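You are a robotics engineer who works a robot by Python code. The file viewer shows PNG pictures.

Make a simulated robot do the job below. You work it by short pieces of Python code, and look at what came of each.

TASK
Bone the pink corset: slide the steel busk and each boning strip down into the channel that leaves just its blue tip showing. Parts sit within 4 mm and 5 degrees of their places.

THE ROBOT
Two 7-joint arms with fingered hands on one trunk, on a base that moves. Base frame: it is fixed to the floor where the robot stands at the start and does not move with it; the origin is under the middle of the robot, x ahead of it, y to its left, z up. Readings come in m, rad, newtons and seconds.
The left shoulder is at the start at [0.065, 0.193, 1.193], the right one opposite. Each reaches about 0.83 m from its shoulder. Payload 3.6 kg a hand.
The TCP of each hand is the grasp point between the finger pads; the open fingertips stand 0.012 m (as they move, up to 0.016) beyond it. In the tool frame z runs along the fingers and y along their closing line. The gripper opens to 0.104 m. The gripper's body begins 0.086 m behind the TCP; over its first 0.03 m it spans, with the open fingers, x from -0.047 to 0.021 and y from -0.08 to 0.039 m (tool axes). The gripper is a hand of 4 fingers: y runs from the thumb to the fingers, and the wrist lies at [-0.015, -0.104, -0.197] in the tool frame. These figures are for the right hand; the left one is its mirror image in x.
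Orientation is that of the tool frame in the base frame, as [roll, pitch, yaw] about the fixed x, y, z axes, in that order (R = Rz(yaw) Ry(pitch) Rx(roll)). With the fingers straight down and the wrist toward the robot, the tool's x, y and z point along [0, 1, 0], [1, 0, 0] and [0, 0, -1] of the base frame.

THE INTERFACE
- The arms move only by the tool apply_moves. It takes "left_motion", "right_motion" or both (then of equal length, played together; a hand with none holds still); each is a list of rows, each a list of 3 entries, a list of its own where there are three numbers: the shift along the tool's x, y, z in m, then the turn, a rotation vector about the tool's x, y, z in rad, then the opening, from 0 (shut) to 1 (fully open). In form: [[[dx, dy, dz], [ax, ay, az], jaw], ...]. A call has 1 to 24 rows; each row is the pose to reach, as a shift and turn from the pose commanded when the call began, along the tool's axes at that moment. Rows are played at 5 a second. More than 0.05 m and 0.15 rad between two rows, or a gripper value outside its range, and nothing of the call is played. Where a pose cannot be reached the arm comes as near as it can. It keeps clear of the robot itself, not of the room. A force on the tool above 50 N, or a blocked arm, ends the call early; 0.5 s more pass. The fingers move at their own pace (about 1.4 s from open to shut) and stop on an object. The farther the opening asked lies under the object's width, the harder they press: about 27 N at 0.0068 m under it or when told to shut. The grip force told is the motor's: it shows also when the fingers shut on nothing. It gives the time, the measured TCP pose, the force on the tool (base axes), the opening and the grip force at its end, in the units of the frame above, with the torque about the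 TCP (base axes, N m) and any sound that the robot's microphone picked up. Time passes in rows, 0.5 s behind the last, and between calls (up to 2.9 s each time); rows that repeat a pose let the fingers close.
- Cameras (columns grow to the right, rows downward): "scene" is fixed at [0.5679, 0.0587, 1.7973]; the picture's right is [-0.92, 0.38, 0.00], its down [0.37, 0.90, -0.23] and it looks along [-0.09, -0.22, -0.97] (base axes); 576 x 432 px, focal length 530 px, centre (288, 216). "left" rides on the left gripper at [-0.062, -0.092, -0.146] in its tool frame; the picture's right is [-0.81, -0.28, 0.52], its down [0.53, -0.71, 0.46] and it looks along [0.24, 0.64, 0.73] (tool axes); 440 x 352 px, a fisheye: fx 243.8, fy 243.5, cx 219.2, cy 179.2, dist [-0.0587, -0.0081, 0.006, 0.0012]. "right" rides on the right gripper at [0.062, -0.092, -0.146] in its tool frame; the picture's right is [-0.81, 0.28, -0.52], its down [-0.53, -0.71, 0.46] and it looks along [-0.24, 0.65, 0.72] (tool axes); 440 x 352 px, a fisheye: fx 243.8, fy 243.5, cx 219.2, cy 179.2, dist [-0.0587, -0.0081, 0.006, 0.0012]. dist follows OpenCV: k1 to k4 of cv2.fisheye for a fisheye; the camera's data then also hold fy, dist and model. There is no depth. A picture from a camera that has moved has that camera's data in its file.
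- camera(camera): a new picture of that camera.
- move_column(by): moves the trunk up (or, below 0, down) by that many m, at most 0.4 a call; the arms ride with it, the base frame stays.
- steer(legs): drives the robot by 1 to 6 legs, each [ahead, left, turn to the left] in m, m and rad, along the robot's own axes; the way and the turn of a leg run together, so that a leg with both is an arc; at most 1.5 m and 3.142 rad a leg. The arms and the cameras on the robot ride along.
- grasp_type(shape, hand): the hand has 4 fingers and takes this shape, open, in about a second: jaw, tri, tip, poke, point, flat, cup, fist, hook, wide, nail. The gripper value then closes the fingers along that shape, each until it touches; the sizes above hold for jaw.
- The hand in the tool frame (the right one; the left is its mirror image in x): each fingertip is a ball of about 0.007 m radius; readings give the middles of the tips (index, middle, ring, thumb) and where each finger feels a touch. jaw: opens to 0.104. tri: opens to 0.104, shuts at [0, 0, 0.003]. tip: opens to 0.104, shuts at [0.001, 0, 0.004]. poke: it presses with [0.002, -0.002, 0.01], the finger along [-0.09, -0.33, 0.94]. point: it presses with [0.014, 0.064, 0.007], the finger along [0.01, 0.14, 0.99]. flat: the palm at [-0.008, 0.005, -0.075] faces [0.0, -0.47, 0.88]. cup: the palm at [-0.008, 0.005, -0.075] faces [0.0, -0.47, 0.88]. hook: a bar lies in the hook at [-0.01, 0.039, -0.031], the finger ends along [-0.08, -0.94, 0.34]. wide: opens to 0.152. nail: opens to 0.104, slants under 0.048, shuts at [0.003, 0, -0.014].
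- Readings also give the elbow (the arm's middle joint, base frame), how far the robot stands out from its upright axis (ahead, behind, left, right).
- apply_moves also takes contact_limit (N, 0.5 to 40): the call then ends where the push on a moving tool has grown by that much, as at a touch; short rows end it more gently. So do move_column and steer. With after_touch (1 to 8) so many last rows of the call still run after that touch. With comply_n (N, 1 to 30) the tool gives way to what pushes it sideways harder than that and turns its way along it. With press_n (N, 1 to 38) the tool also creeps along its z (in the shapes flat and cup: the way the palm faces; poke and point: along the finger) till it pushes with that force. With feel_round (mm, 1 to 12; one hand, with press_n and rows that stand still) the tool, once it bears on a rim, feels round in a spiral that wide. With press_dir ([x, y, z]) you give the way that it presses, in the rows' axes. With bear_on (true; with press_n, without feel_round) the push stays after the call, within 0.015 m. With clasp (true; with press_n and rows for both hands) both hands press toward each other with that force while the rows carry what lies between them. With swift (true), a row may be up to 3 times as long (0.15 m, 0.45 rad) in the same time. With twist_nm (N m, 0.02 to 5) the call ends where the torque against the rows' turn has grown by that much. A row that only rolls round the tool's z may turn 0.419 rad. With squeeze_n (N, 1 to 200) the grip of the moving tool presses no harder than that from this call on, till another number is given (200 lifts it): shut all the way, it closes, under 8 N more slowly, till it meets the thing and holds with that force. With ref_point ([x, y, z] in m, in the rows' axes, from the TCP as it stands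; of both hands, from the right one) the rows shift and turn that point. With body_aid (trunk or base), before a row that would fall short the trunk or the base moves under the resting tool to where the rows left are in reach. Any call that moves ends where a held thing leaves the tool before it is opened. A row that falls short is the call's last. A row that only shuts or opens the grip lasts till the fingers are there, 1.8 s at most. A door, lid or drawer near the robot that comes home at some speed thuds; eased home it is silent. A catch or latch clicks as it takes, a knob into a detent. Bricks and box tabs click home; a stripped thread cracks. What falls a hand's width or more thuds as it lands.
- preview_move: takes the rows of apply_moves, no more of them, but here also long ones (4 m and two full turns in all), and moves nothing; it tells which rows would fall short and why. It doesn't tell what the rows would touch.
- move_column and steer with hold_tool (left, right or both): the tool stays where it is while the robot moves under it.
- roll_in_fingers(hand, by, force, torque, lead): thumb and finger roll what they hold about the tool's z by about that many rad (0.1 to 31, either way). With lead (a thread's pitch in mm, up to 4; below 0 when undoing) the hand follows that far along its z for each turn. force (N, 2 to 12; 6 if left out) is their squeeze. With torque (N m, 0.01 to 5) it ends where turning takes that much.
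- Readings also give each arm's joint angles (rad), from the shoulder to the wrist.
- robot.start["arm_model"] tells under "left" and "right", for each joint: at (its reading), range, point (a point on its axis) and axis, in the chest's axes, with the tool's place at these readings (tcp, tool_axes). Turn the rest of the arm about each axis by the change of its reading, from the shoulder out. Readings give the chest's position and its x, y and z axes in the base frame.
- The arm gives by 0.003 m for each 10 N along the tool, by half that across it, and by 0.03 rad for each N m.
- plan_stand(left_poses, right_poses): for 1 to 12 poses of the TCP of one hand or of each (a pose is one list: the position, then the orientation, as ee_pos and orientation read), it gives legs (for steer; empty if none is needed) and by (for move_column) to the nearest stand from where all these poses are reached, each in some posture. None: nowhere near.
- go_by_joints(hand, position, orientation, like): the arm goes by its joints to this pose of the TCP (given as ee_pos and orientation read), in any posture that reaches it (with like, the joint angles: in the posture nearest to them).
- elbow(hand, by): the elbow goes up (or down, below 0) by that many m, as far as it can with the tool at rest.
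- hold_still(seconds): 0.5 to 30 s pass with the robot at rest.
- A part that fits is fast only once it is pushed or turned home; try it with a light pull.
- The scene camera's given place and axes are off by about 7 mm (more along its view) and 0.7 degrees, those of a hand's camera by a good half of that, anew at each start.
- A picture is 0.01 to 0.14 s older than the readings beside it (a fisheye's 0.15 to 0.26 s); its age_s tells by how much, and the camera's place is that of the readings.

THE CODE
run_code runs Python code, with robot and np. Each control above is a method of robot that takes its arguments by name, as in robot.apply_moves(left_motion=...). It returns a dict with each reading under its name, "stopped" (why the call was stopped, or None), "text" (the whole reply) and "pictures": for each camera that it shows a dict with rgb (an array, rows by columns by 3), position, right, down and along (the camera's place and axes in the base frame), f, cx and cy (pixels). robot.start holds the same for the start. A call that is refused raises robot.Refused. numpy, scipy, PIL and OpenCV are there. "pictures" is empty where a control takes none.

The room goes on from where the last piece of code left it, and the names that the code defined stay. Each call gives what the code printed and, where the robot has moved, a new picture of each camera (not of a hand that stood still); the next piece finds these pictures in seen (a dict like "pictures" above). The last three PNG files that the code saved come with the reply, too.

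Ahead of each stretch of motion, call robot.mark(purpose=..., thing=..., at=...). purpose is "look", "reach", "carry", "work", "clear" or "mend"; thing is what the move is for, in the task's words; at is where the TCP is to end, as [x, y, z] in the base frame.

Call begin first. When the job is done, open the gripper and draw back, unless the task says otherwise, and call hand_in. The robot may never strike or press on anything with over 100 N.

Request:
begin()

```text
The code runs in /workdir/runs/start0.
time: 0.0
left_ee_pos: [0.5734, 0.1053, 1.1528]
left_orientation: [-3.141, 0.0, 1.57]
left_wrist_force: [-0.4, 0.4, -0.1]
left_moment: [0.01, 0.03, 0.01]
left_width: 0.1033
left_grip_force: 0.1
left_shape: jaw
left_fingertips: [[-0.0055, 0.0572, 0.0026], [0.0108, 0.0592, 0.0036], [0.0277, 0.0598, 0.0001], [-0.0006, -0.059, 0.0018]]
left_joint angles: [1.906, 0.494, -0.878, 1.707, 0.927, -1.866, 0.878]
left_elbow: [0.3481, 0.3226, 1.1759]
right_ee_pos: [0.3883, -0.29, 1.1483]
right_orientation: [-3.14, -0.001, 1.569]
right_wrist_force: [0.6, 0.7, -0.3]
right_moment: [-0.01, -0.01, 0.0]
right_width: 0.1038
right_grip_force: 0.0
right_shape: jaw
right_fingertips: [[0.0057, 0.0571, 0.0042], [-0.011, 0.059, 0.0045], [-0.0279, 0.0593, 0.0002], [-0.0004, -0.0588, 0.002]]
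right_joint angles: [1.417, 1.286, -0.227, 2.335, -1.7, 1.829, -2.316]
right_elbow: [0.1567, -0.492, 1.1624]
trunk travel left (down, up): [-0.425, 0.111]
robot x, y, heading: [-0.0006, -0.003, -0.001]
stands out: [0.648, 0.26, 0.397, 0.566]
chest position: [0.0461, 0.0002, 1.2033]
chest axes: [[0.8987, 0.0, -0.4386], [0.0, 1.0, 0.0], [0.4386, 0.0, 0.8987]]
at 0 s; pictures: scene, right, left
```

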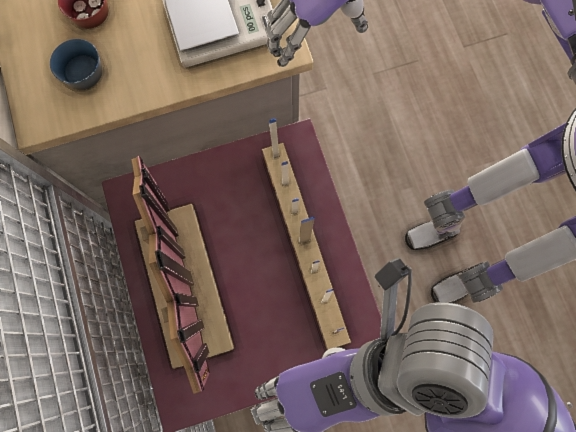

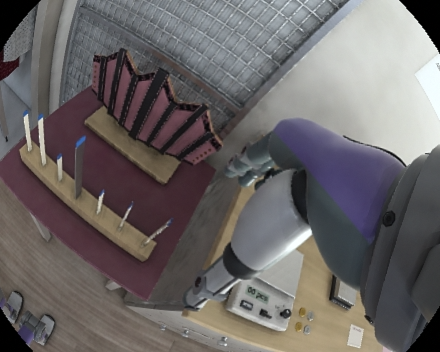

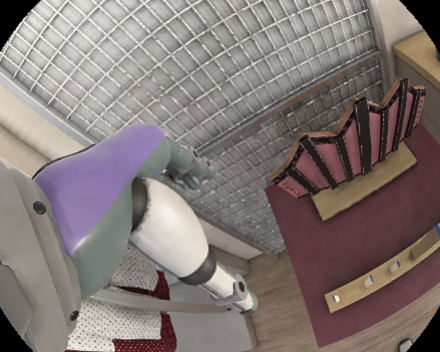

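```python
import numpy as np, cv2
from PIL import Image
np.set_printoptions(precision=4, suppress=True, linewidth=160)
S=robot.start
print(S.keys())
for k,p in S['pictures'].items():
    print(k,{a:(b if a!='rgb' else b.shape) for a,b in p.items()})
print(S['arm_model'])
def up(p,box,s,name):
    im=Image.fromarray(p['rgb'] if isinstance(p,dict) else p).crop(box)
    im=im.resize((im.width*s,im.height*s),Image.LANCZOS); im.save(name)
P0=S['pictures']
up(P0['scene'],(90,100,390,432),4,'a.png')
up(P0['right'],(0,30,240,290),5,'b.png')
up(P0['left'],(250,60,440,340),5,'c.png')
```

```text
dict_keys(['stopped', 'text', 'time', 'left_ee_pos', 'left_orientation', 'left_wrist_force', 'left_moment', 'left_width', 'left_grip_force', 'left_shape', 'left_fingertips', 'left_joint angles', 'left_elbow', 'right_ee_pos', 'right_orientation', 'right_wrist_force', 'right_moment', 'right_width', 'right_grip_force', 'right_shape', 'right_fingertips', 'right_joint angles', 'right_elbow', 'trunk travel left (down, up)', 'robot x, y, heading', 'stands out', 'chest position', 'chest axes', 'pictures', 'arm_model'])
scene {'position': array([0.5679, 0.0587, 1.7973]), 'right': array([-0.9232,  0.3844,  0.    ]), 'down': array([ 0.3736,  0.8974, -0.2347]), 'along': array([-0.0902, -0.2166, -0.9721]), 'f': 530.2, 'cx': 288.0, 'cy': 216.0, 'age_s': 0.05, 'rgb': (432, 576, 3)}
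right {'position': array([ 0.2976, -0.2295,  1.2935]), 'right': array([ 0.2742, -0.81  ,  0.5184]), 'down': array([-0.7129, -0.533 , -0.4558]), 'along': array([ 0.6454, -0.2446, -0.7236]), 'f': 243.8, 'cx': 219.2, 'cy': 179.2, 'fy': 243.5, 'dist': array([-0.0587, -0.0081,  0.006 ,  0.0012]), 'model': 'fisheye', 'age_s': 0.165, 'rgb': (352, 440, 3)}
left {'position': array([0.4798, 0.0427, 1.2993]), 'right': array([-0.2729, -0.811 , -0.5175]), 'down': array([-0.7148,  0.531 , -0.455 ]), 'along': array([ 0.6438,  0.2458, -0.7246]), 'f': 243.8, 'cx': 219.2, 'cy': 179.2, 'fy': 243.5, 'dist': array([-0.0587, -0.0081,  0.006 ,  0.0012]), 'model': 'fisheye', 'age_s': 0.186, 'rgb': (352, 440, 3)}
{'left': {'at': [1.90677, 0.4941, -0.8772, 1.70728, 0.92712, -1.86576, 0.8772], 'range': [[-1.15192, 2.96706], [-0.40143, 2.56563], [-2.56563, 2.56563], [0.03491, 2.51327], [-2.86234, 2.86234], [-2.00713, 2.00713], [-3.00197, 3.00197]], 'point': [[0.02, 0.1246, 0.0], [0.02, 0.1926, 0.0], [0.0978, 0.237, 0.0272], [0.2832, 0.3208, 0.1117], [0.3095, 0.2641, 0.1854], [0.3133, 0.1201, 0.318], [0.3623, 0.1201, 0.293]], 'axis': [[0.0, -1.0, 0.0], [-0.3297, 0.0, 0.9441], [-0.8312, -0.4742, -0.2902], [0.5397, -0.5628, -0.6261], [-0.0191, 0.7353, -0.6775], [-0.3493, -0.6398, -0.6846], [-0.8908, 0.0001, 0.4544]], 'slides': [False, False, False, False, False, False, False], 'tcp': [0.4936, 0.105, 0.1865], 'tool_axes': [[-0.0002, 1.0, -0.0007], [0.899, 0.0005, 0.438], [0.438, -0.0005, -0.899]]}, 'right': {'at': [1.41686, 1.28648, -0.22619, 2.33612, -1.69943, 1.82998, -2.31692], 'range': [[-1.15192, 2.96706], [-0.40143, 2.56563], [-2.56563, 2.56563], [0.03491, 2.51327], [-2.86234, 2.86234], [-2.00713, 2.00713], [-3.00197, 3.00197]], 'point': [[0.02, -0.1246, 0.0], [0.02, -0.1926, 0.0], [0.0459, -0.2825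, -0.004], [0.117, -0.4903, 0.0137], [0.1366, -0.4437, 0.0961], [0.1501, -0.3046, 0.2333], [0.1991, -0.3046, 0.2084]], 'axis': [[0.0, -1.0, 0.0], [-0.1533, 0.0, -0.9882], [0.2772, -0.9598, -0.043], [-0.89, -0.2734, 0.365], [0.0691, 0.7103, 0.7005], [-0.3329, 0.6784, -0.655], [0.8913, -0.0004, -0.4534]], 'slides': [False, False, False, False, False, False, False], 'tcp': [0.3305, -0.2897, 0.1019], 'tool_axes': [[0.0001, 1.0, -0.0006], [0.8985, 0.0002, 0.439], [0.439, -0.0006, -0.8985]]}}
at 0 s; pictures: a.png, b.png, c.png
```

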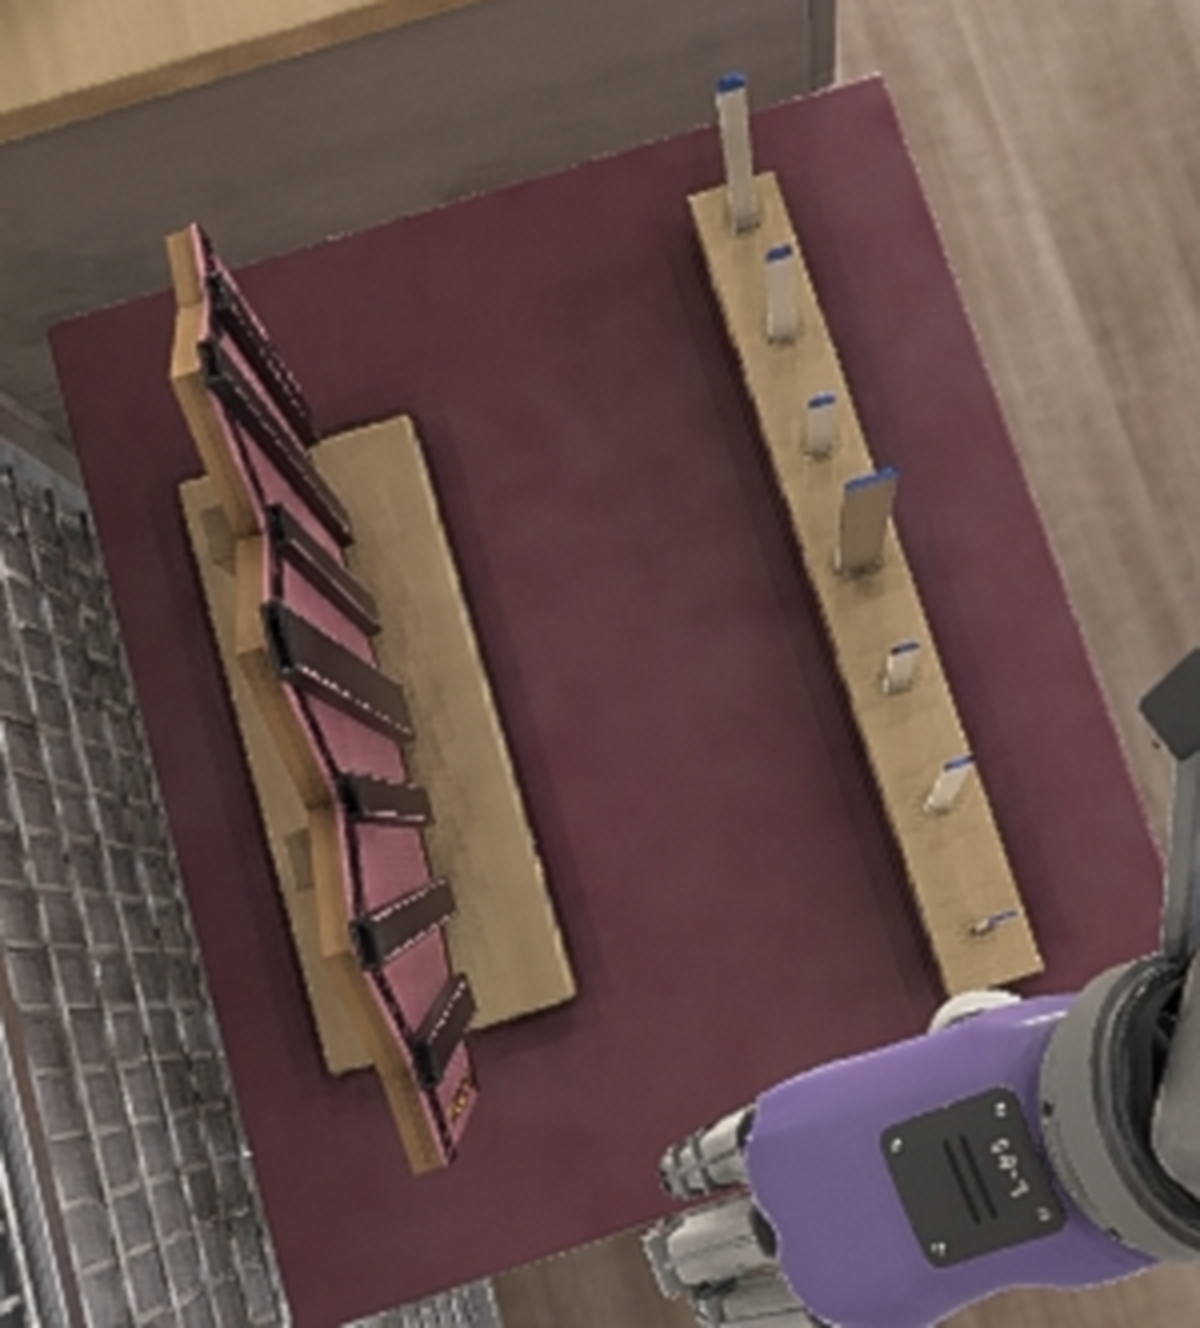

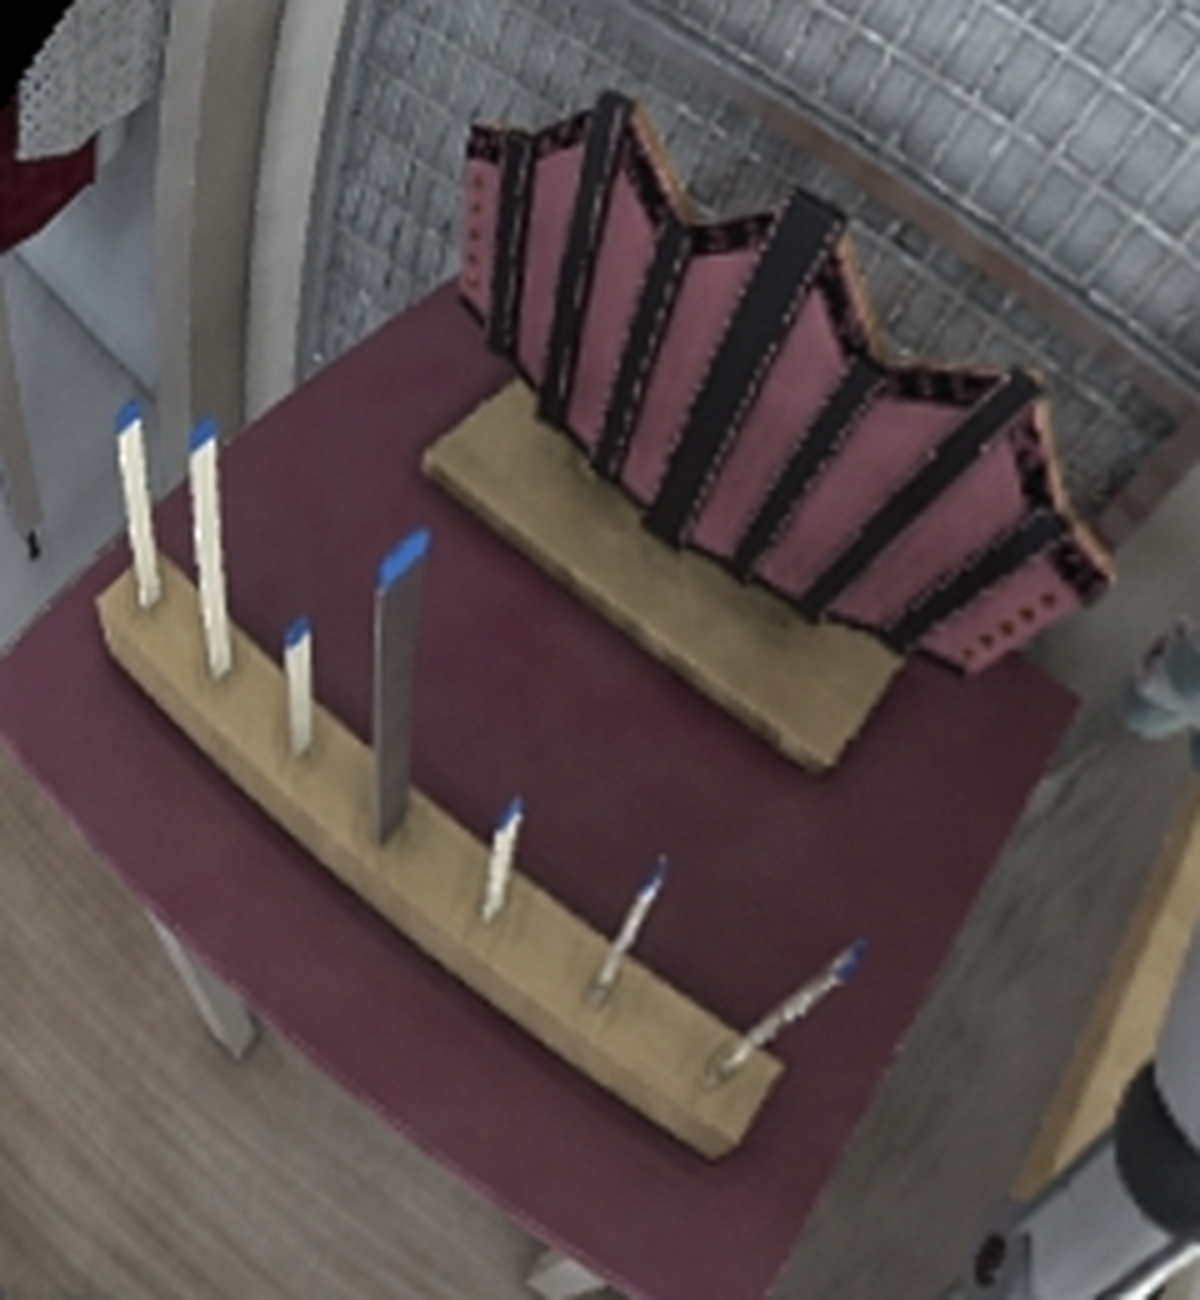

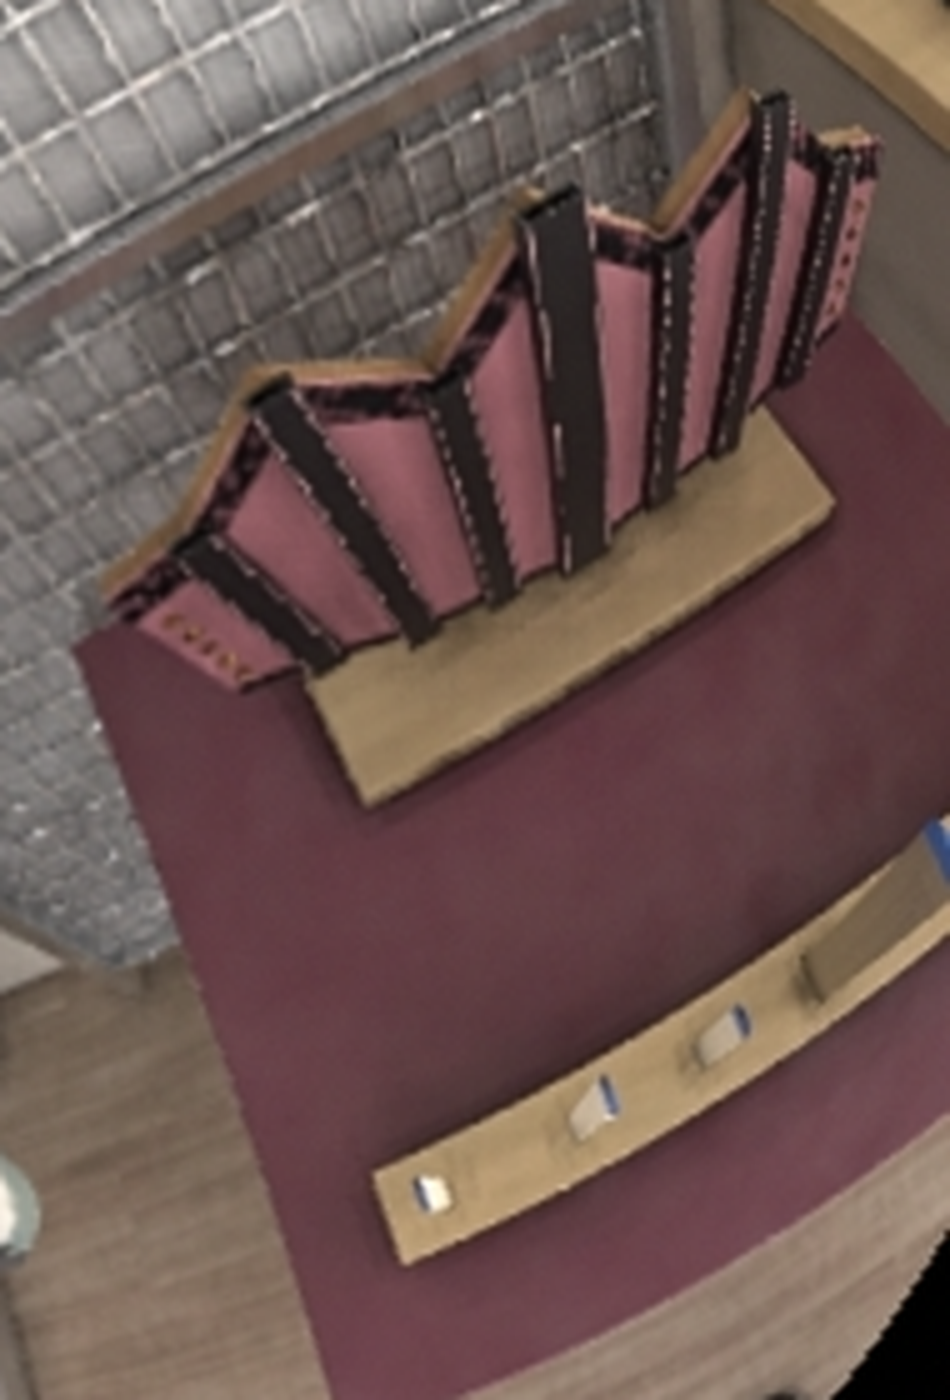

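```python
def grab(cam,n=6):
    ims=[]
    for i in range(n):
        r=robot.camera(camera=cam); p=r['pictures'][cam]; ims.append(p['rgb'].astype(np.float32))
    q=dict(p); q['rgb']=np.clip(np.mean(ims,0),0,255).astype(np.uint8); q['f32']=np.mean(ims,0)
    return q,np.std(ims,0).mean(),r
A0={}
for c in ['scene','left','right']:
    A0[c],sd,r=grab(c); print(c,sd,A0[c]['position'],A0[c]['along'],r.get('time'))
from PIL import ImageDraw
def upg(p,box,s,name,step=10,pts=None,gamma=1.0,grid=True,lines=None):
    a=p['rgb'] if isinstance(p,dict) else p
    if gamma!=1: a=(255*(a/255.)**gamma).astype(np.uint8)
    im=Image.fromarray(a).crop(box)
    im=im.resize((im.width*s,im.height*s),Image.BICUBIC)
    d=ImageDraw.Draw(im)
    f=lambda u,v:((u-box[0]+.5)*s,(v-box[1]+.5)*s)
    if grid:
        for u in range((box[0]//step+1)*step,box[2],step):
            x,_=f(u,0); d.line([x,0,x,8],fill=(255,255,0)); d.text((x+2,8),str(u),fill=(255,255,0))
            for v in range((box[1]//step+1)*step,box[3],step):
                x,y=f(u,v); d.ellipse([x-1,y-1,x+1,y+1],fill=(0,255,0))
        for v in range((box[1]//step+1)*step,box[3],step):
            _,y=f(0,v); d.line([0,y,8,y],fill=(255,255,0)); d.text((10,y-5),str(v),fill=(255,255,0))
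    if pts is not None:
        for q in pts:
            x,y=f(*q[:2]); d.line([x-5,y,x+5,y],fill=(255,0,0)); d.line([x,y-5,x,y+5],fill=(255,0,0))
    if lines is not None:
        for L in lines:
            d.line([f(*q) for q in L],fill=(0,255,255))
    im.save(name); return im
upg(A0['scene'],(120,145,250,400),6,'a.png',gamma=.7)
upg(A0['right'],(75,35,235,195),8,'b.png',gamma=.7)
upg(A0['left'],(260,70,435,230),8,'c.png',gamma=.7)
```

```text
scene 0.6640561 [0.5679 0.0587 1.7973] [-0.0902 -0.2166 -0.9721] None
left 6.692534 [0.4798 0.0427 1.2993] [ 0.6438  0.2458 -0.7246] None
right 4.245084 [ 0.2976 -0.2295  1.2935] [ 0.6454 -0.2446 -0.7236] None
at 0 s; pictures: a.png, b.png, c.png
```

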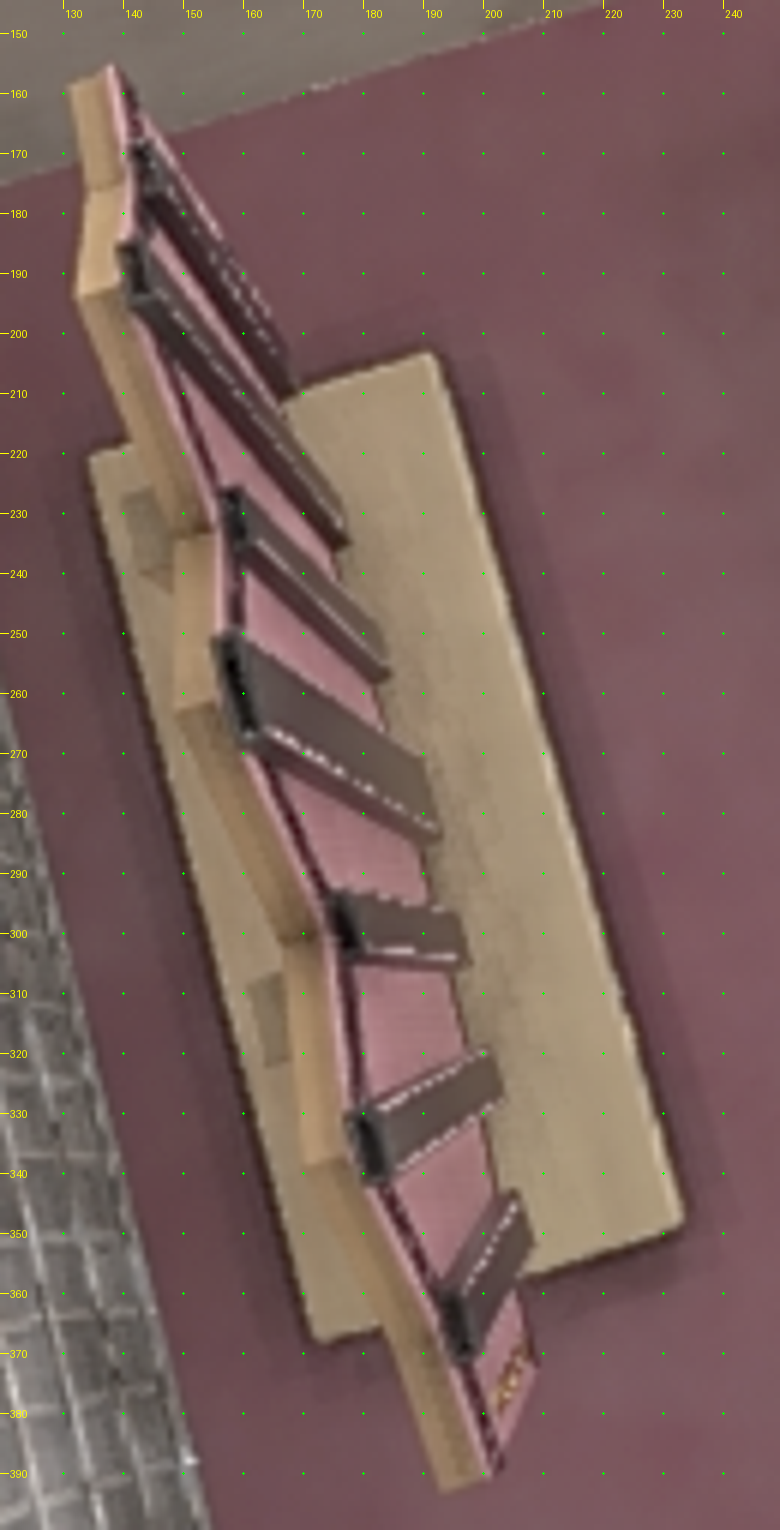

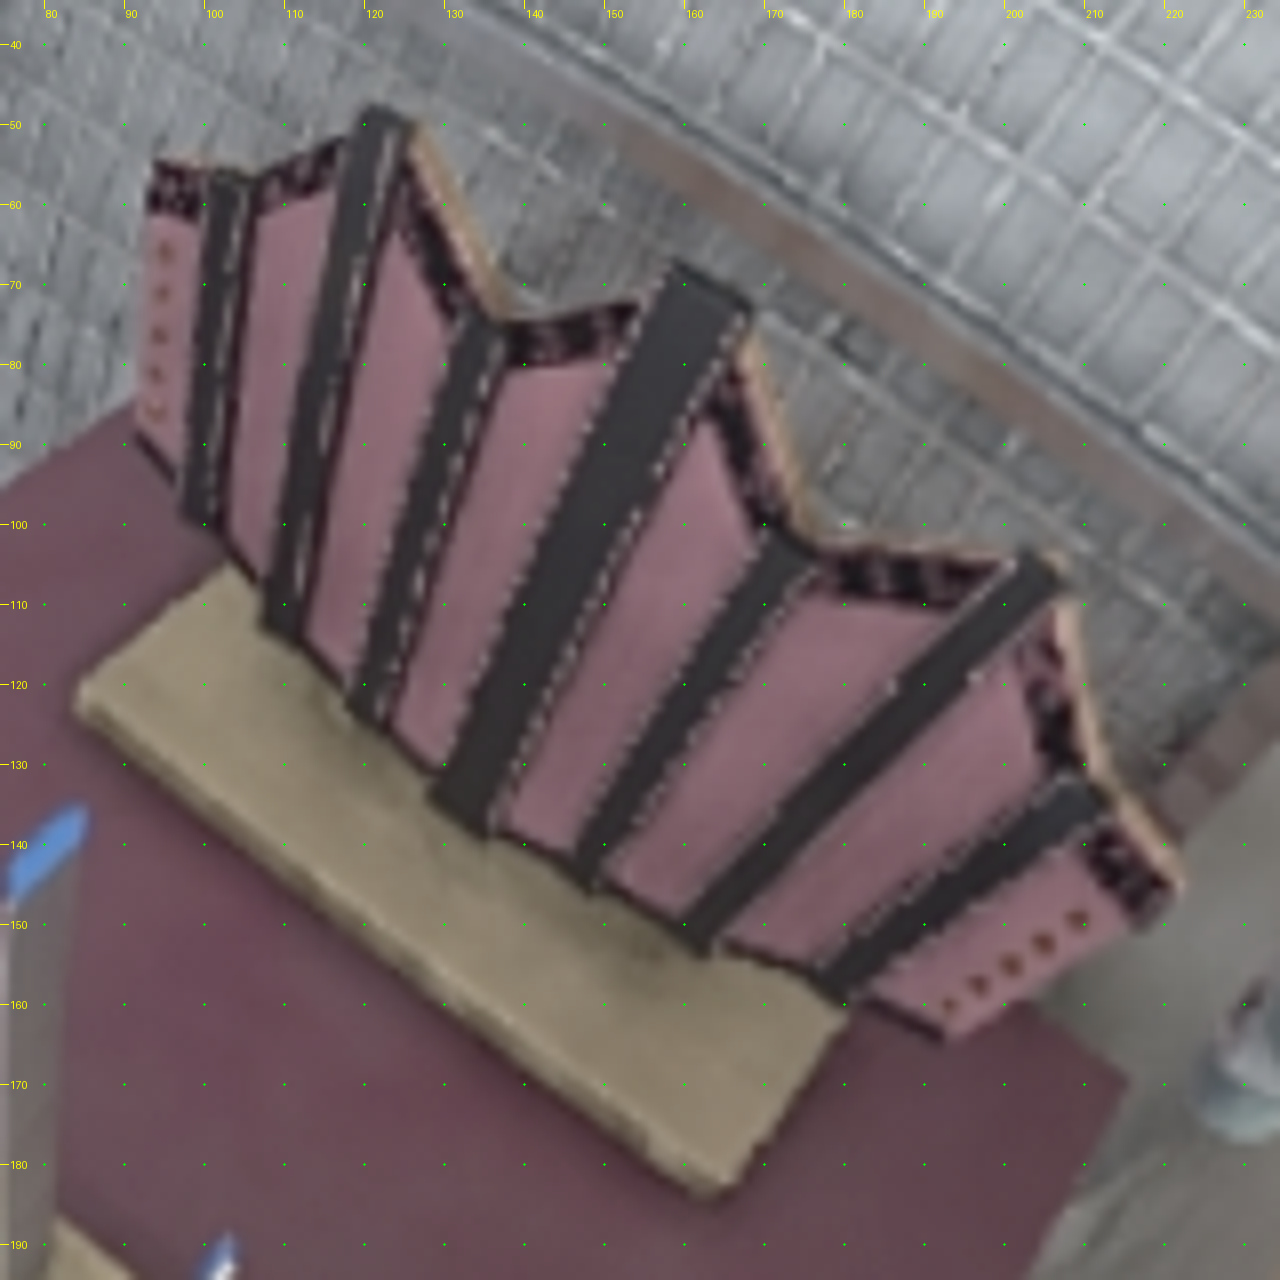

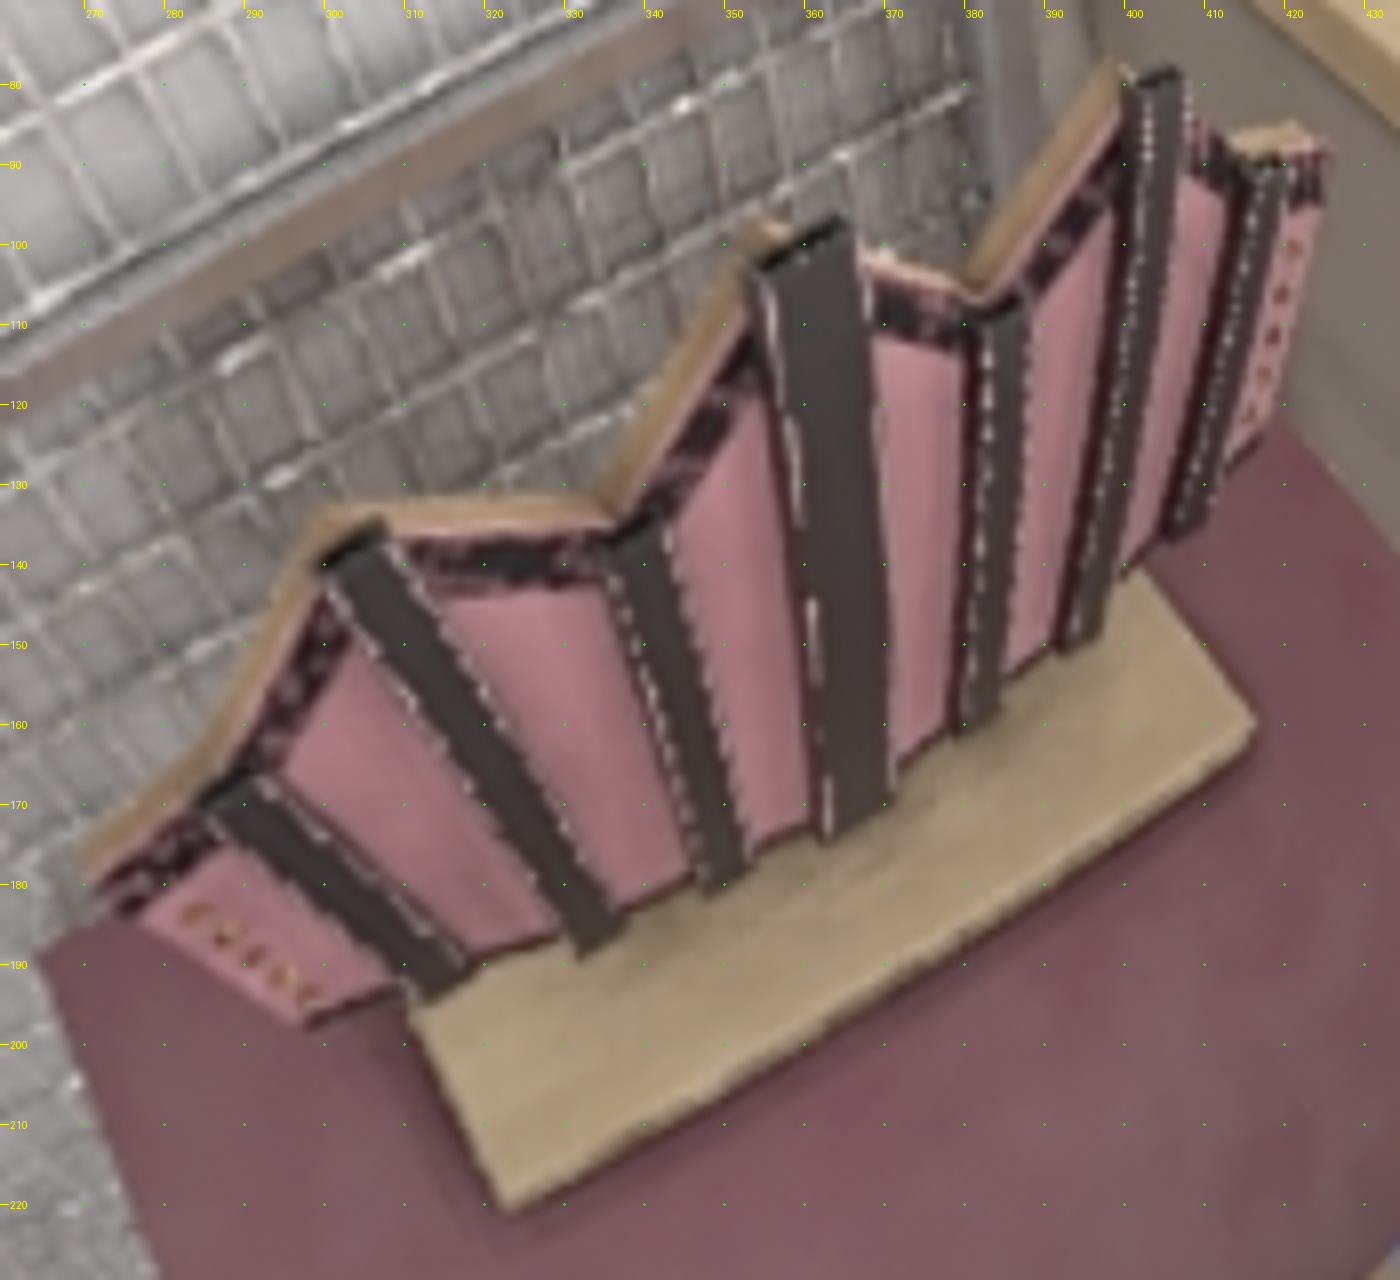

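```python
upg(A0['scene'],(250,110,360,360),6,'a.png',gamma=.8)
upg(A0['right'],(10,100,185,270),8,'b.png',gamma=.8)
upg(A0['left'],(310,210,440,330),9,'c.png',gamma=.8)
```

```text
at 0 s; pictures: a.png, b.png, c.png
```

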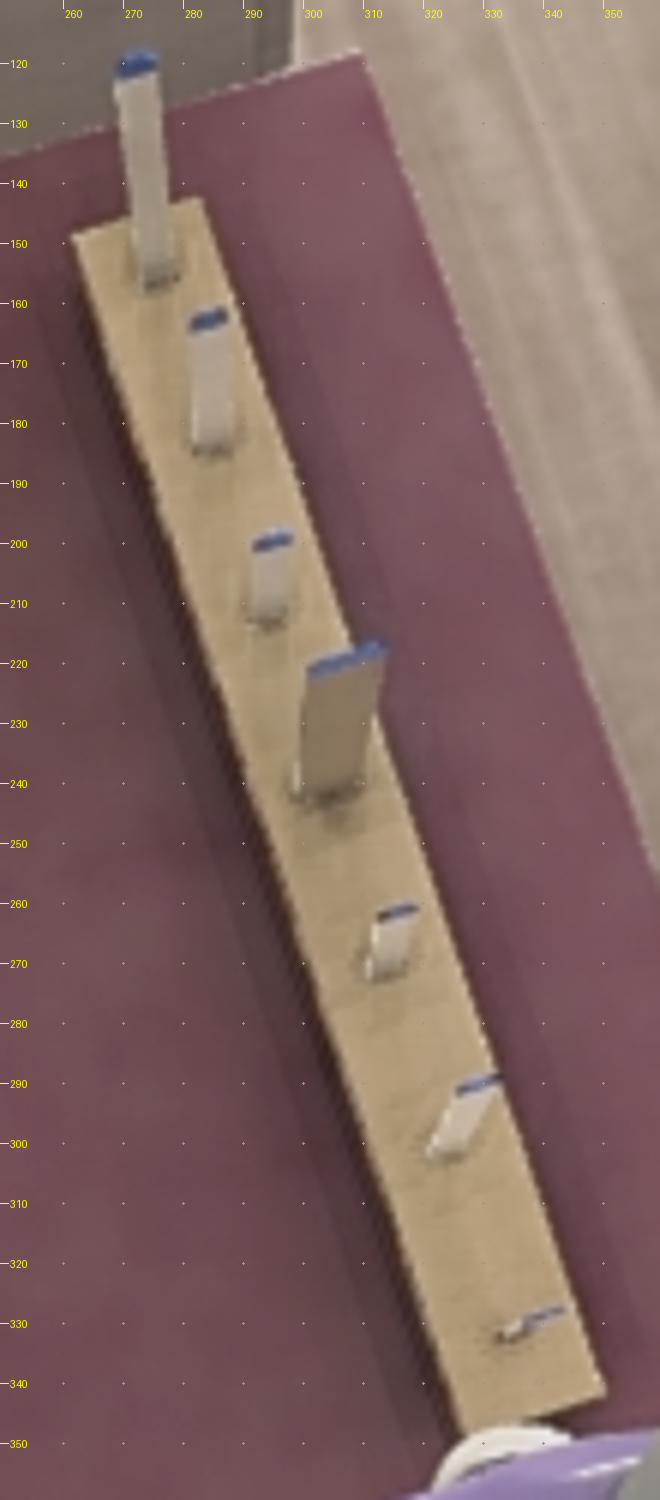

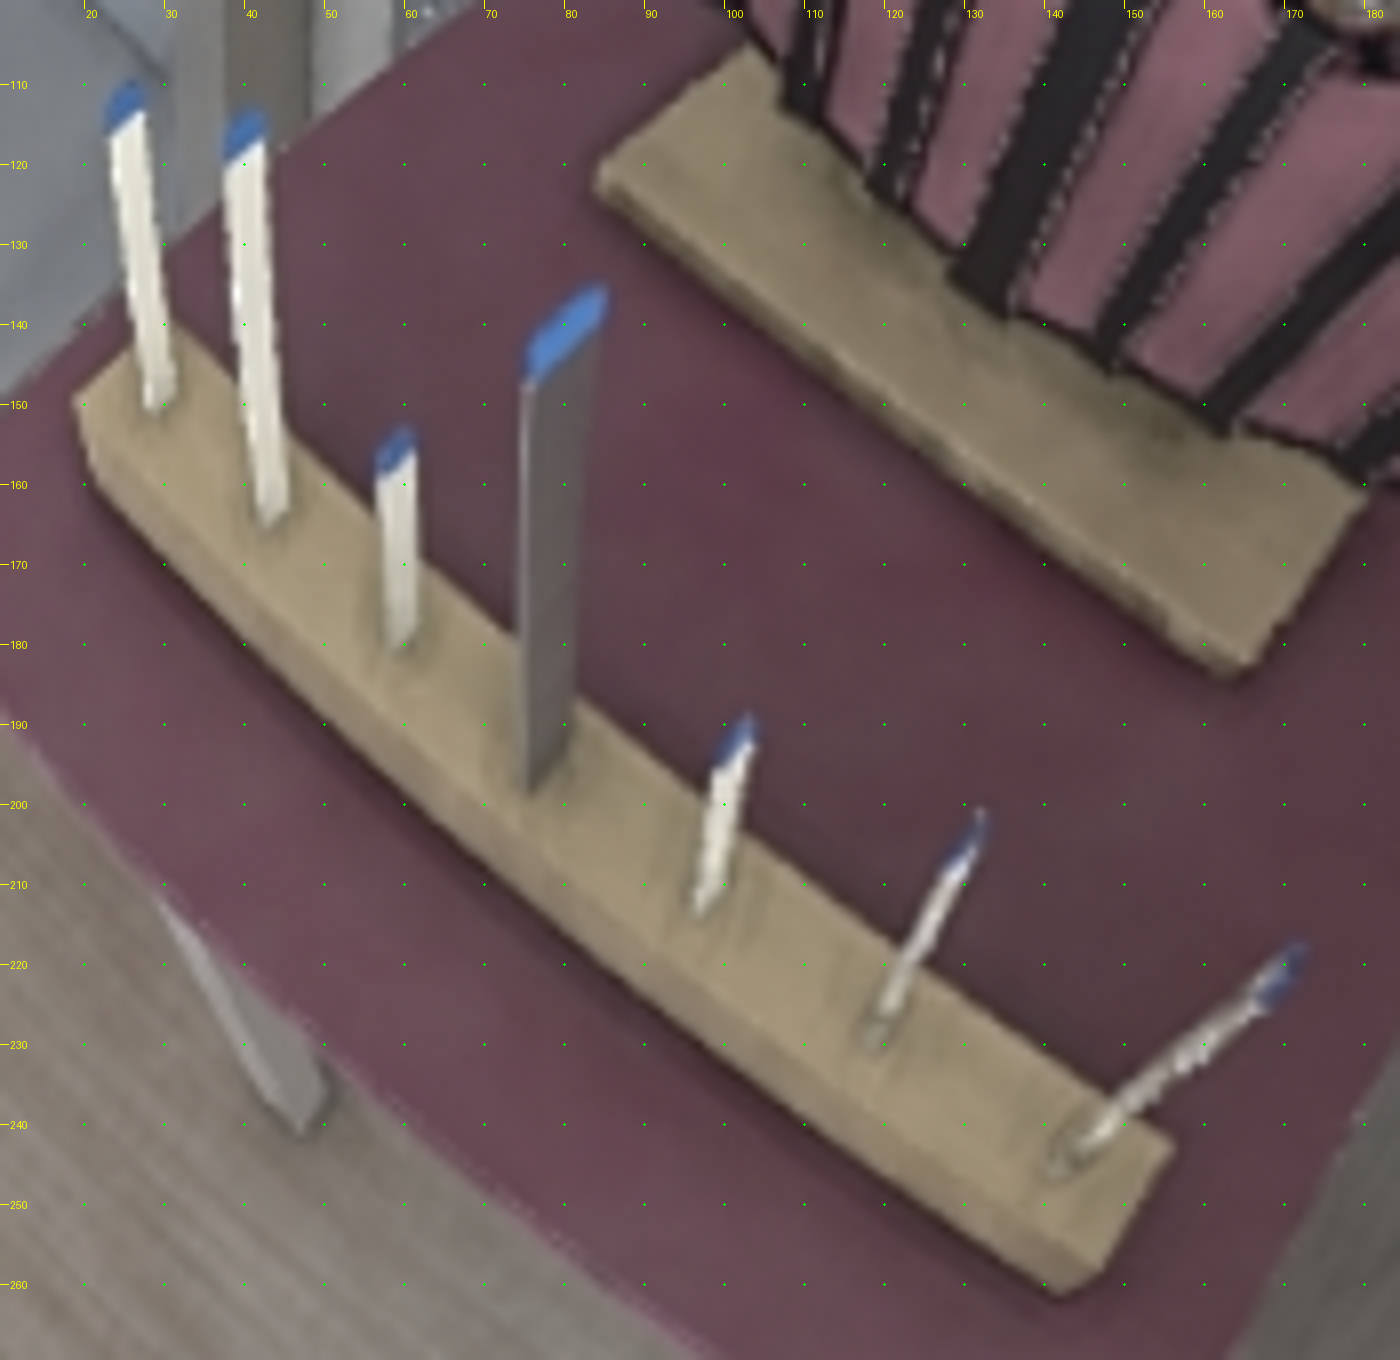

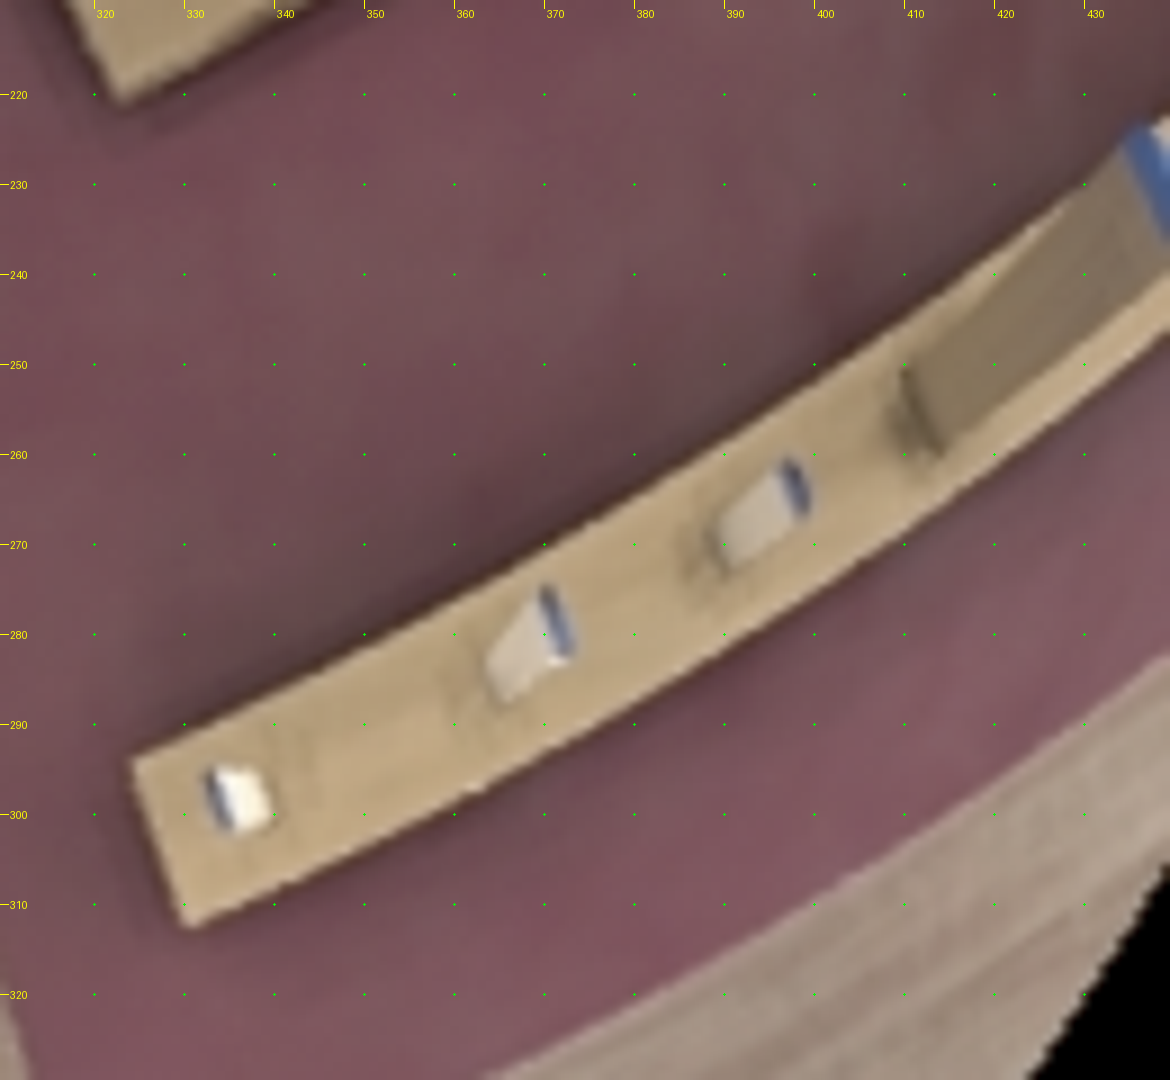

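```python
from scipy.spatial.transform import Rotation as Rot
from scipy.optimize import least_squares
def camRP(p,corr=None):
    R=np.array([p['right'],p['down'],p['along']],float).T
    U,_,Vt=np.linalg.svd(R); R=U@Vt
    t=np.array(p['position'],float)
    if corr is not None:
        t=t+R@corr[:3]; R=R@Rot.from_rotvec(corr[3:6]).as_matrix()
    return R,t
def proj(p,X,corr=None):
    R,t=camRP(p,corr); X=np.atleast_2d(X); c=(X-t)@R
    if p.get('model')=='fisheye':
        r=np.hypot(c[:,0],c[:,1]); th=np.arctan2(r,c[:,2]); k=p['dist']
        td=th*(1+k[0]*th**2+k[1]*th**4+k[2]*th**6+k[3]*th**8)
        return np.stack([p['cx']+p['f']*td*c[:,0]/r,p['cy']+p['fy']*td*c[:,1]/r],1)
    return np.stack([p['cx']-.5+p['f']*c[:,0]/c[:,2],p['cy']-.5+p['f']*c[:,1]/c[:,2]],1)
def ray(p,uv,corr=None):
    R,t=camRP(p,corr); u,v=uv
    if p.get('model')=='fisheye':
        a=(u-p['cx'])/p['f']; b=(v-p['cy'])/p['fy']; td=np.hypot(a,b); th=td; k=p['dist']
        for _ in range(30): th=td/(1+k[0]*th**2+k[1]*th**4+k[2]*th**6+k[3]*th**8)
        d=np.array([np.sin(th)*a/td,np.sin(th)*b/td,np.cos(th)])
    else:
        d=np.array([(u-p['cx']+.5)/p['f'],(v-p['cy']+.5)/p['f'],1]); d/=np.linalg.norm(d)
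    return t,R@d
def tri(rays):
    A=np.zeros((3,3)); b=np.zeros(3)
    for t,d in rays:
        M=np.eye(3)-np.outer(d,d); A+=M; b+=M@t
    return np.linalg.solve(A,b)
PIC={'S0':('scene',A0['scene']),'L0':('left',A0['left']),'R0':('right',A0['right'])}
OBS={}
def add(pic,**kw):
    for k,v in kw.items(): OBS.setdefault(k,{})[pic]=v
add('S0',t6=(272.2,120.2),t5=(284.2,162.7),t4=(294.8,199.5),t3=(307.3,219.2),t2=(315.6,261.3),t1=(329,290.1),t0=(340.2,328.6),
 b6=(275.7,155.5),b5=(284.7,183.7),b4=(294.2,212),b3=(304,241),b2=(313.8,271),b1=(323.7,301),b0=(334,331.5),
 rFR=(261.5,148.7),rNR=(283,142.3),rNL=(350.3,341.3),pNR=(191.7,203),pNL=(233.5,348),
 m6=(143,171.5),m5=(141.5,189),m4=(158.2,230),m3=(158.8,258),m2=(176.7,298),m1=(180.5,335.5),m0=(195.3,365),
 e6=(167,207),e5=(175.5,231.5),e4=(183,253.5),e3=(191,277),e2=(196.5,300.5),e1=(202,323),e0=(207,347),TFR=(102.5,182))
add('R0',t0=(25.2,112.8),t1=(40.1,116.2),t2=(59,156),t3=(80.3,140.8),t4=(101.7,192),t5=(130.5,204.5),t6=(169.5,221.5),
 b0=(29.5,149.8),b1=(43.5,164),b2=(59.5,179.5),b3=(77.3,195.5),b4=(97.8,212),b5=(119.5,228.3),b6=(142.5,244.7),
 rFR=(156.3,242.5),rNR=(147,258.3),rNL=(18.6,149.3),pNL=(84.3,120.8),pNR=(165,181.5),
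 m0=(103.5,56.3),m1=(122.8,48.8),m2=(135,74.3),m3=(163.5,70),m4=(173.5,102),m5=(204.8,105),m6=(210.5,134),
 e0=(99.3,100),e1=(109,113.5),e2=(119.8,124),e3=(131.5,136.8),e4=(147,144.5),e5=(161.5,152.8),e6=(178,159),TFR=(215.5,169.5))
add('L0',t0=(333.6,298.3),t1=(371.4,278.5),t2=(398,263.7),b0=(338,298.5),b1=(364.5,284.5),b2=(389.8,270),b3=(412,255.3),
 rNL=(330.2,312.5),pNL=(322.8,220.5),pNR=(416.5,159),
 m0=(287.7,167.7),m1=(303,137.7),m2=(338.5,135.8),m3=(359.5,100),m4=(384,107.7),m5=(403.5,79.3),m6=(417,89.5),
 e0=(315.5,193),e1=(334.5,187.5),e2=(350.5,180.2),e3=(367,172.3),e4=(382,160),e5=(395,150),e6=(408.3,136))
CAMS=['scene','left','right']
def BA(verbose=True,extra=None):
    names=[k for k in OBS if len(OBS[k])>=2]
    X0=np.array([tri([ray(PIC[q][1],uv) for q,uv in OBS[k].items()]) for k in names])
    sig={'scene':np.array([.004,.004,.007,.007,.007,.007]),'left':np.array([.0025]*3+[.004]*3),'right':np.array([.0025]*3+[.004]*3)}
    def res(x):
        C={c:x[6*i:6*i+6] for i,c in enumerate(CAMS)}; X=x[18:].reshape(-1,3); r=[]
        for q,(c,p) in PIC.items():
            ii=[i for i,k in enumerate(names) if q in OBS[k]]
            if not ii: continue
            r.append(((proj(p,X[ii],C[c])-np.array([OBS[names[i]][q] for i in ii]))/.5).ravel())
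        for c in CAMS: r.append(C[c]/sig[c])
        if extra: r.append(extra(C,dict(zip(names,X))))
        return np.concatenate(r)
    s=least_squares(res,np.r_[np.zeros(18),X0.ravel()],loss='soft_l1',f_scale=2.)
    C={c:s.x[6*i:6*i+6] for i,c in enumerate(CAMS)}; X=dict(zip(names,s.x[18:].reshape(-1,3)))
    if verbose:
        for c in CAMS: print(c,C[c])
        for k in sorted(names): print(k,X[k],{q:np.round(proj(PIC[q][1],X[k],C[PIC[q][0]])[0]-uv,1).tolist() for q,uv in OBS[k].items()})
    return C,X
C,X=BA()
for i in range(7):
    d=X[f'm{i}']-X[f'e{i}']; s=X[f't{i}']-X[f'b{i}']
    print(i,'chan',np.linalg.norm(d).round(4),d/np.linalg.norm(d),'strip',np.linalg.norm(s).round(4),s/np.linalg.norm(s))
```

```text
scene [-0.0026  0.0104  0.0056  0.0039 -0.0129 -0.0012]
left [ 0.0016 -0.0013  0.0002  0.0004 -0.0024  0.0021]
right [ 0.      0.0009 -0.0033  0.0012 -0.0025  0.001 ]
TFR [ 0.8155 -0.391   0.7405] {'S0': [-0.0, -0.0], 'R0': [-0.0, -0.0]}
b0 [0.4958 0.0711 0.7863] {'S0': [0.2, 0.4], 'R0': [0.2, -0.1], 'L0': [0.5, -0.1]}
b1 [0.4915 0.0116 0.7859] {'S0': [-0.1, -0.1], 'R0': [0.4, -0.1], 'L0': [-0.0, 0.5]}
b2 [ 0.4863 -0.0483  0.7858] {'S0': [-0.1, -0.5], 'R0': [0.4, -0.2], 'L0': [-0.5, 0.6]}
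b3 [ 0.481  -0.1077  0.7863] {'S0': [0.1, -0.0], 'R0': [0.5, -0.1], 'L0': [-0.1, 0.3]}
b4 [ 0.4763 -0.168   0.7858] {'S0': [0.2, 0.1], 'R0': [0.2, -0.0]}
b5 [ 0.4716 -0.2282  0.7868] {'S0': [0.2, 0.1], 'R0': [0.2, -0.0]}
b6 [ 0.466  -0.2895  0.7876] {'S0': [0.1, 0.1], 'R0': [0.2, -0.0]}
e0 [0.7178 0.0094 0.8233] {'S0': [-0.2, 0.2], 'R0': [-0.2, -0.2], 'L0': [0.7, 0.1]}
e1 [ 0.7142 -0.0353  0.8026] {'S0': [0.0, 0.2], 'R0': [-0.1, 0.0], 'L0': [0.2, -0.2]}
e2 [ 0.7106 -0.0785  0.7946] {'S0': [0.1, 0.2], 'R0': [-0.2, 0.2], 'L0': [0.2, -0.4]}
e3 [ 0.7066 -0.1262  0.7828] {'S0': [0.1, 0.1], 'R0': [0.1, 0.0], 'L0': [0.0, -0.0]}
e4 [ 0.7043 -0.1736  0.7932] {'S0': [-0.2, -0.5], 'R0': [-0.5, -0.0], 'L0': [-0.3, 0.1]}
e5 [ 0.7023 -0.2182  0.7982] {'S0': [-0.1, -0.6], 'R0': [-1.0, 0.1], 'L0': [-0.6, -0.3]}
e6 [ 0.6984 -0.2636  0.8198] {'S0': [-0.1, -0.9], 'R0': [-0.6, -0.0], 'L0': [-0.8, 0.0]}
m0 [0.7233 0.0352 0.9546] {'S0': [0.2, 0.1], 'R0': [0.2, 0.1], 'L0': [-0.0, -0.1]}
m1 [ 0.7209 -0.0106  1.0026] {'S0': [-0.2, -0.2], 'R0': [-0.2, -0.1], 'L0': [-0.1, 0.1]}
m2 [ 0.7139 -0.0697  0.9638] {'S0': [0.3, -0.1], 'R0': [0.4, 0.2], 'L0': [-0.5, -0.0]}
m3 [ 0.7105 -0.1264  1.0155] {'S0': [0.1, 0.2], 'R0': [0.0, 0.1], 'L0': [0.1, -0.2]}
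m4 [ 0.7059 -0.1821  0.963 ] {'S0': [0.1, 0.4], 'R0': [0.6, -0.0], 'L0': [0.3, 0.1]}
m5 [ 0.702  -0.2412  1.0042] {'S0': [0.2, 0.5], 'R0': [0.3, 0.2], 'L0': [0.1, -0.3]}
m6 [ 0.6986 -0.2893  0.9531] {'S0': [-0.0, 0.4], 'R0': [0.9, -0.3], 'L0': [0.4, 0.5]}
pNL [0.6818 0.0256 0.7538] {'S0': [-0.1, -0.2], 'R0': [-0.5, 0.1], 'L0': [-0.2, -0.2]}
pNR [ 0.6572 -0.2692  0.7648] {'S0': [0.0, -0.0], 'R0': [0.2, -0.1], 'L0': [-0.0, 0.2]}
rFR [ 0.4871 -0.3146  0.7871] {'S0': [-0.1, -0.1], 'R0': [-0.1, 0.0]}
rNL [0.4758 0.0977 0.7886] {'S0': [-0.2, 0.0], 'R0': [-0.0, -0.0], 'L0': [0.1, 0.2]}
rNR [ 0.4423 -0.3103  0.7886] {'S0': [-0.1, -0.1], 'R0': [-0.2, 0.0]}
t0 [0.4957 0.0694 0.9198] {'S0': [-0.2, 0.2], 'R0': [-0.4, -0.1], 'L0': [0.3, 0.0]}
t1 [0.4908 0.0085 0.955 ] {'S0': [0.1, -0.0], 'R0': [-0.4, 0.1], 'L0': [-0.1, -0.3]}
t2 [ 0.4857 -0.0501  0.8856] {'S0': [-0.0, 0.1], 'R0': [-0.2, 0.1], 'L0': [0.1, -0.2]}
t3 [ 0.4817 -0.1037  0.9852] {'S0': [-0.3, -0.2], 'R0': [-0.4, 0.0]}
t4 [ 0.4768 -0.1655  0.8872] {'S0': [-0.1, -0.1], 'R0': [-0.2, 0.0]}
t5 [ 0.4719 -0.2244  0.9214] {'S0': [0.0, 0.0], 'R0': [0.0, -0.0]}
t6 [ 0.4659 -0.2912  0.9558] {'S0': [-0.0, -0.0], 'R0': [-0.0, -0.0]}
0 chan 0.134 [0.0406 0.193  0.9804] strip 0.1335 [-0.0005 -0.0126  0.9999]
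1 chan 0.2016 [0.0331 0.1226 0.9919] strip 0.1691 [-0.0044 -0.018   0.9998]
2 chan 0.1694 [0.0197 0.0518 0.9985] strip 0.0998 [-0.0052 -0.0188  0.9998]
3 chan 0.2326 [ 0.0165 -0.0009  0.9999] strip 0.1989 [0.0039 0.0201 0.9998]
4 chan 0.1701 [ 0.0096 -0.0504  0.9987] strip 0.1014 [0.0049 0.0245 0.9997]
5 chan 0.2073 [-0.0014 -0.1109  0.9938] strip 0.1347 [0.0022 0.0279 0.9996]
6 chan 0.1358 [ 0.002  -0.1896  0.9819] strip 0.1682 [-0.0006 -0.0099  1.    ]
at 0 s; pictures: none, as the robot has not moved
```

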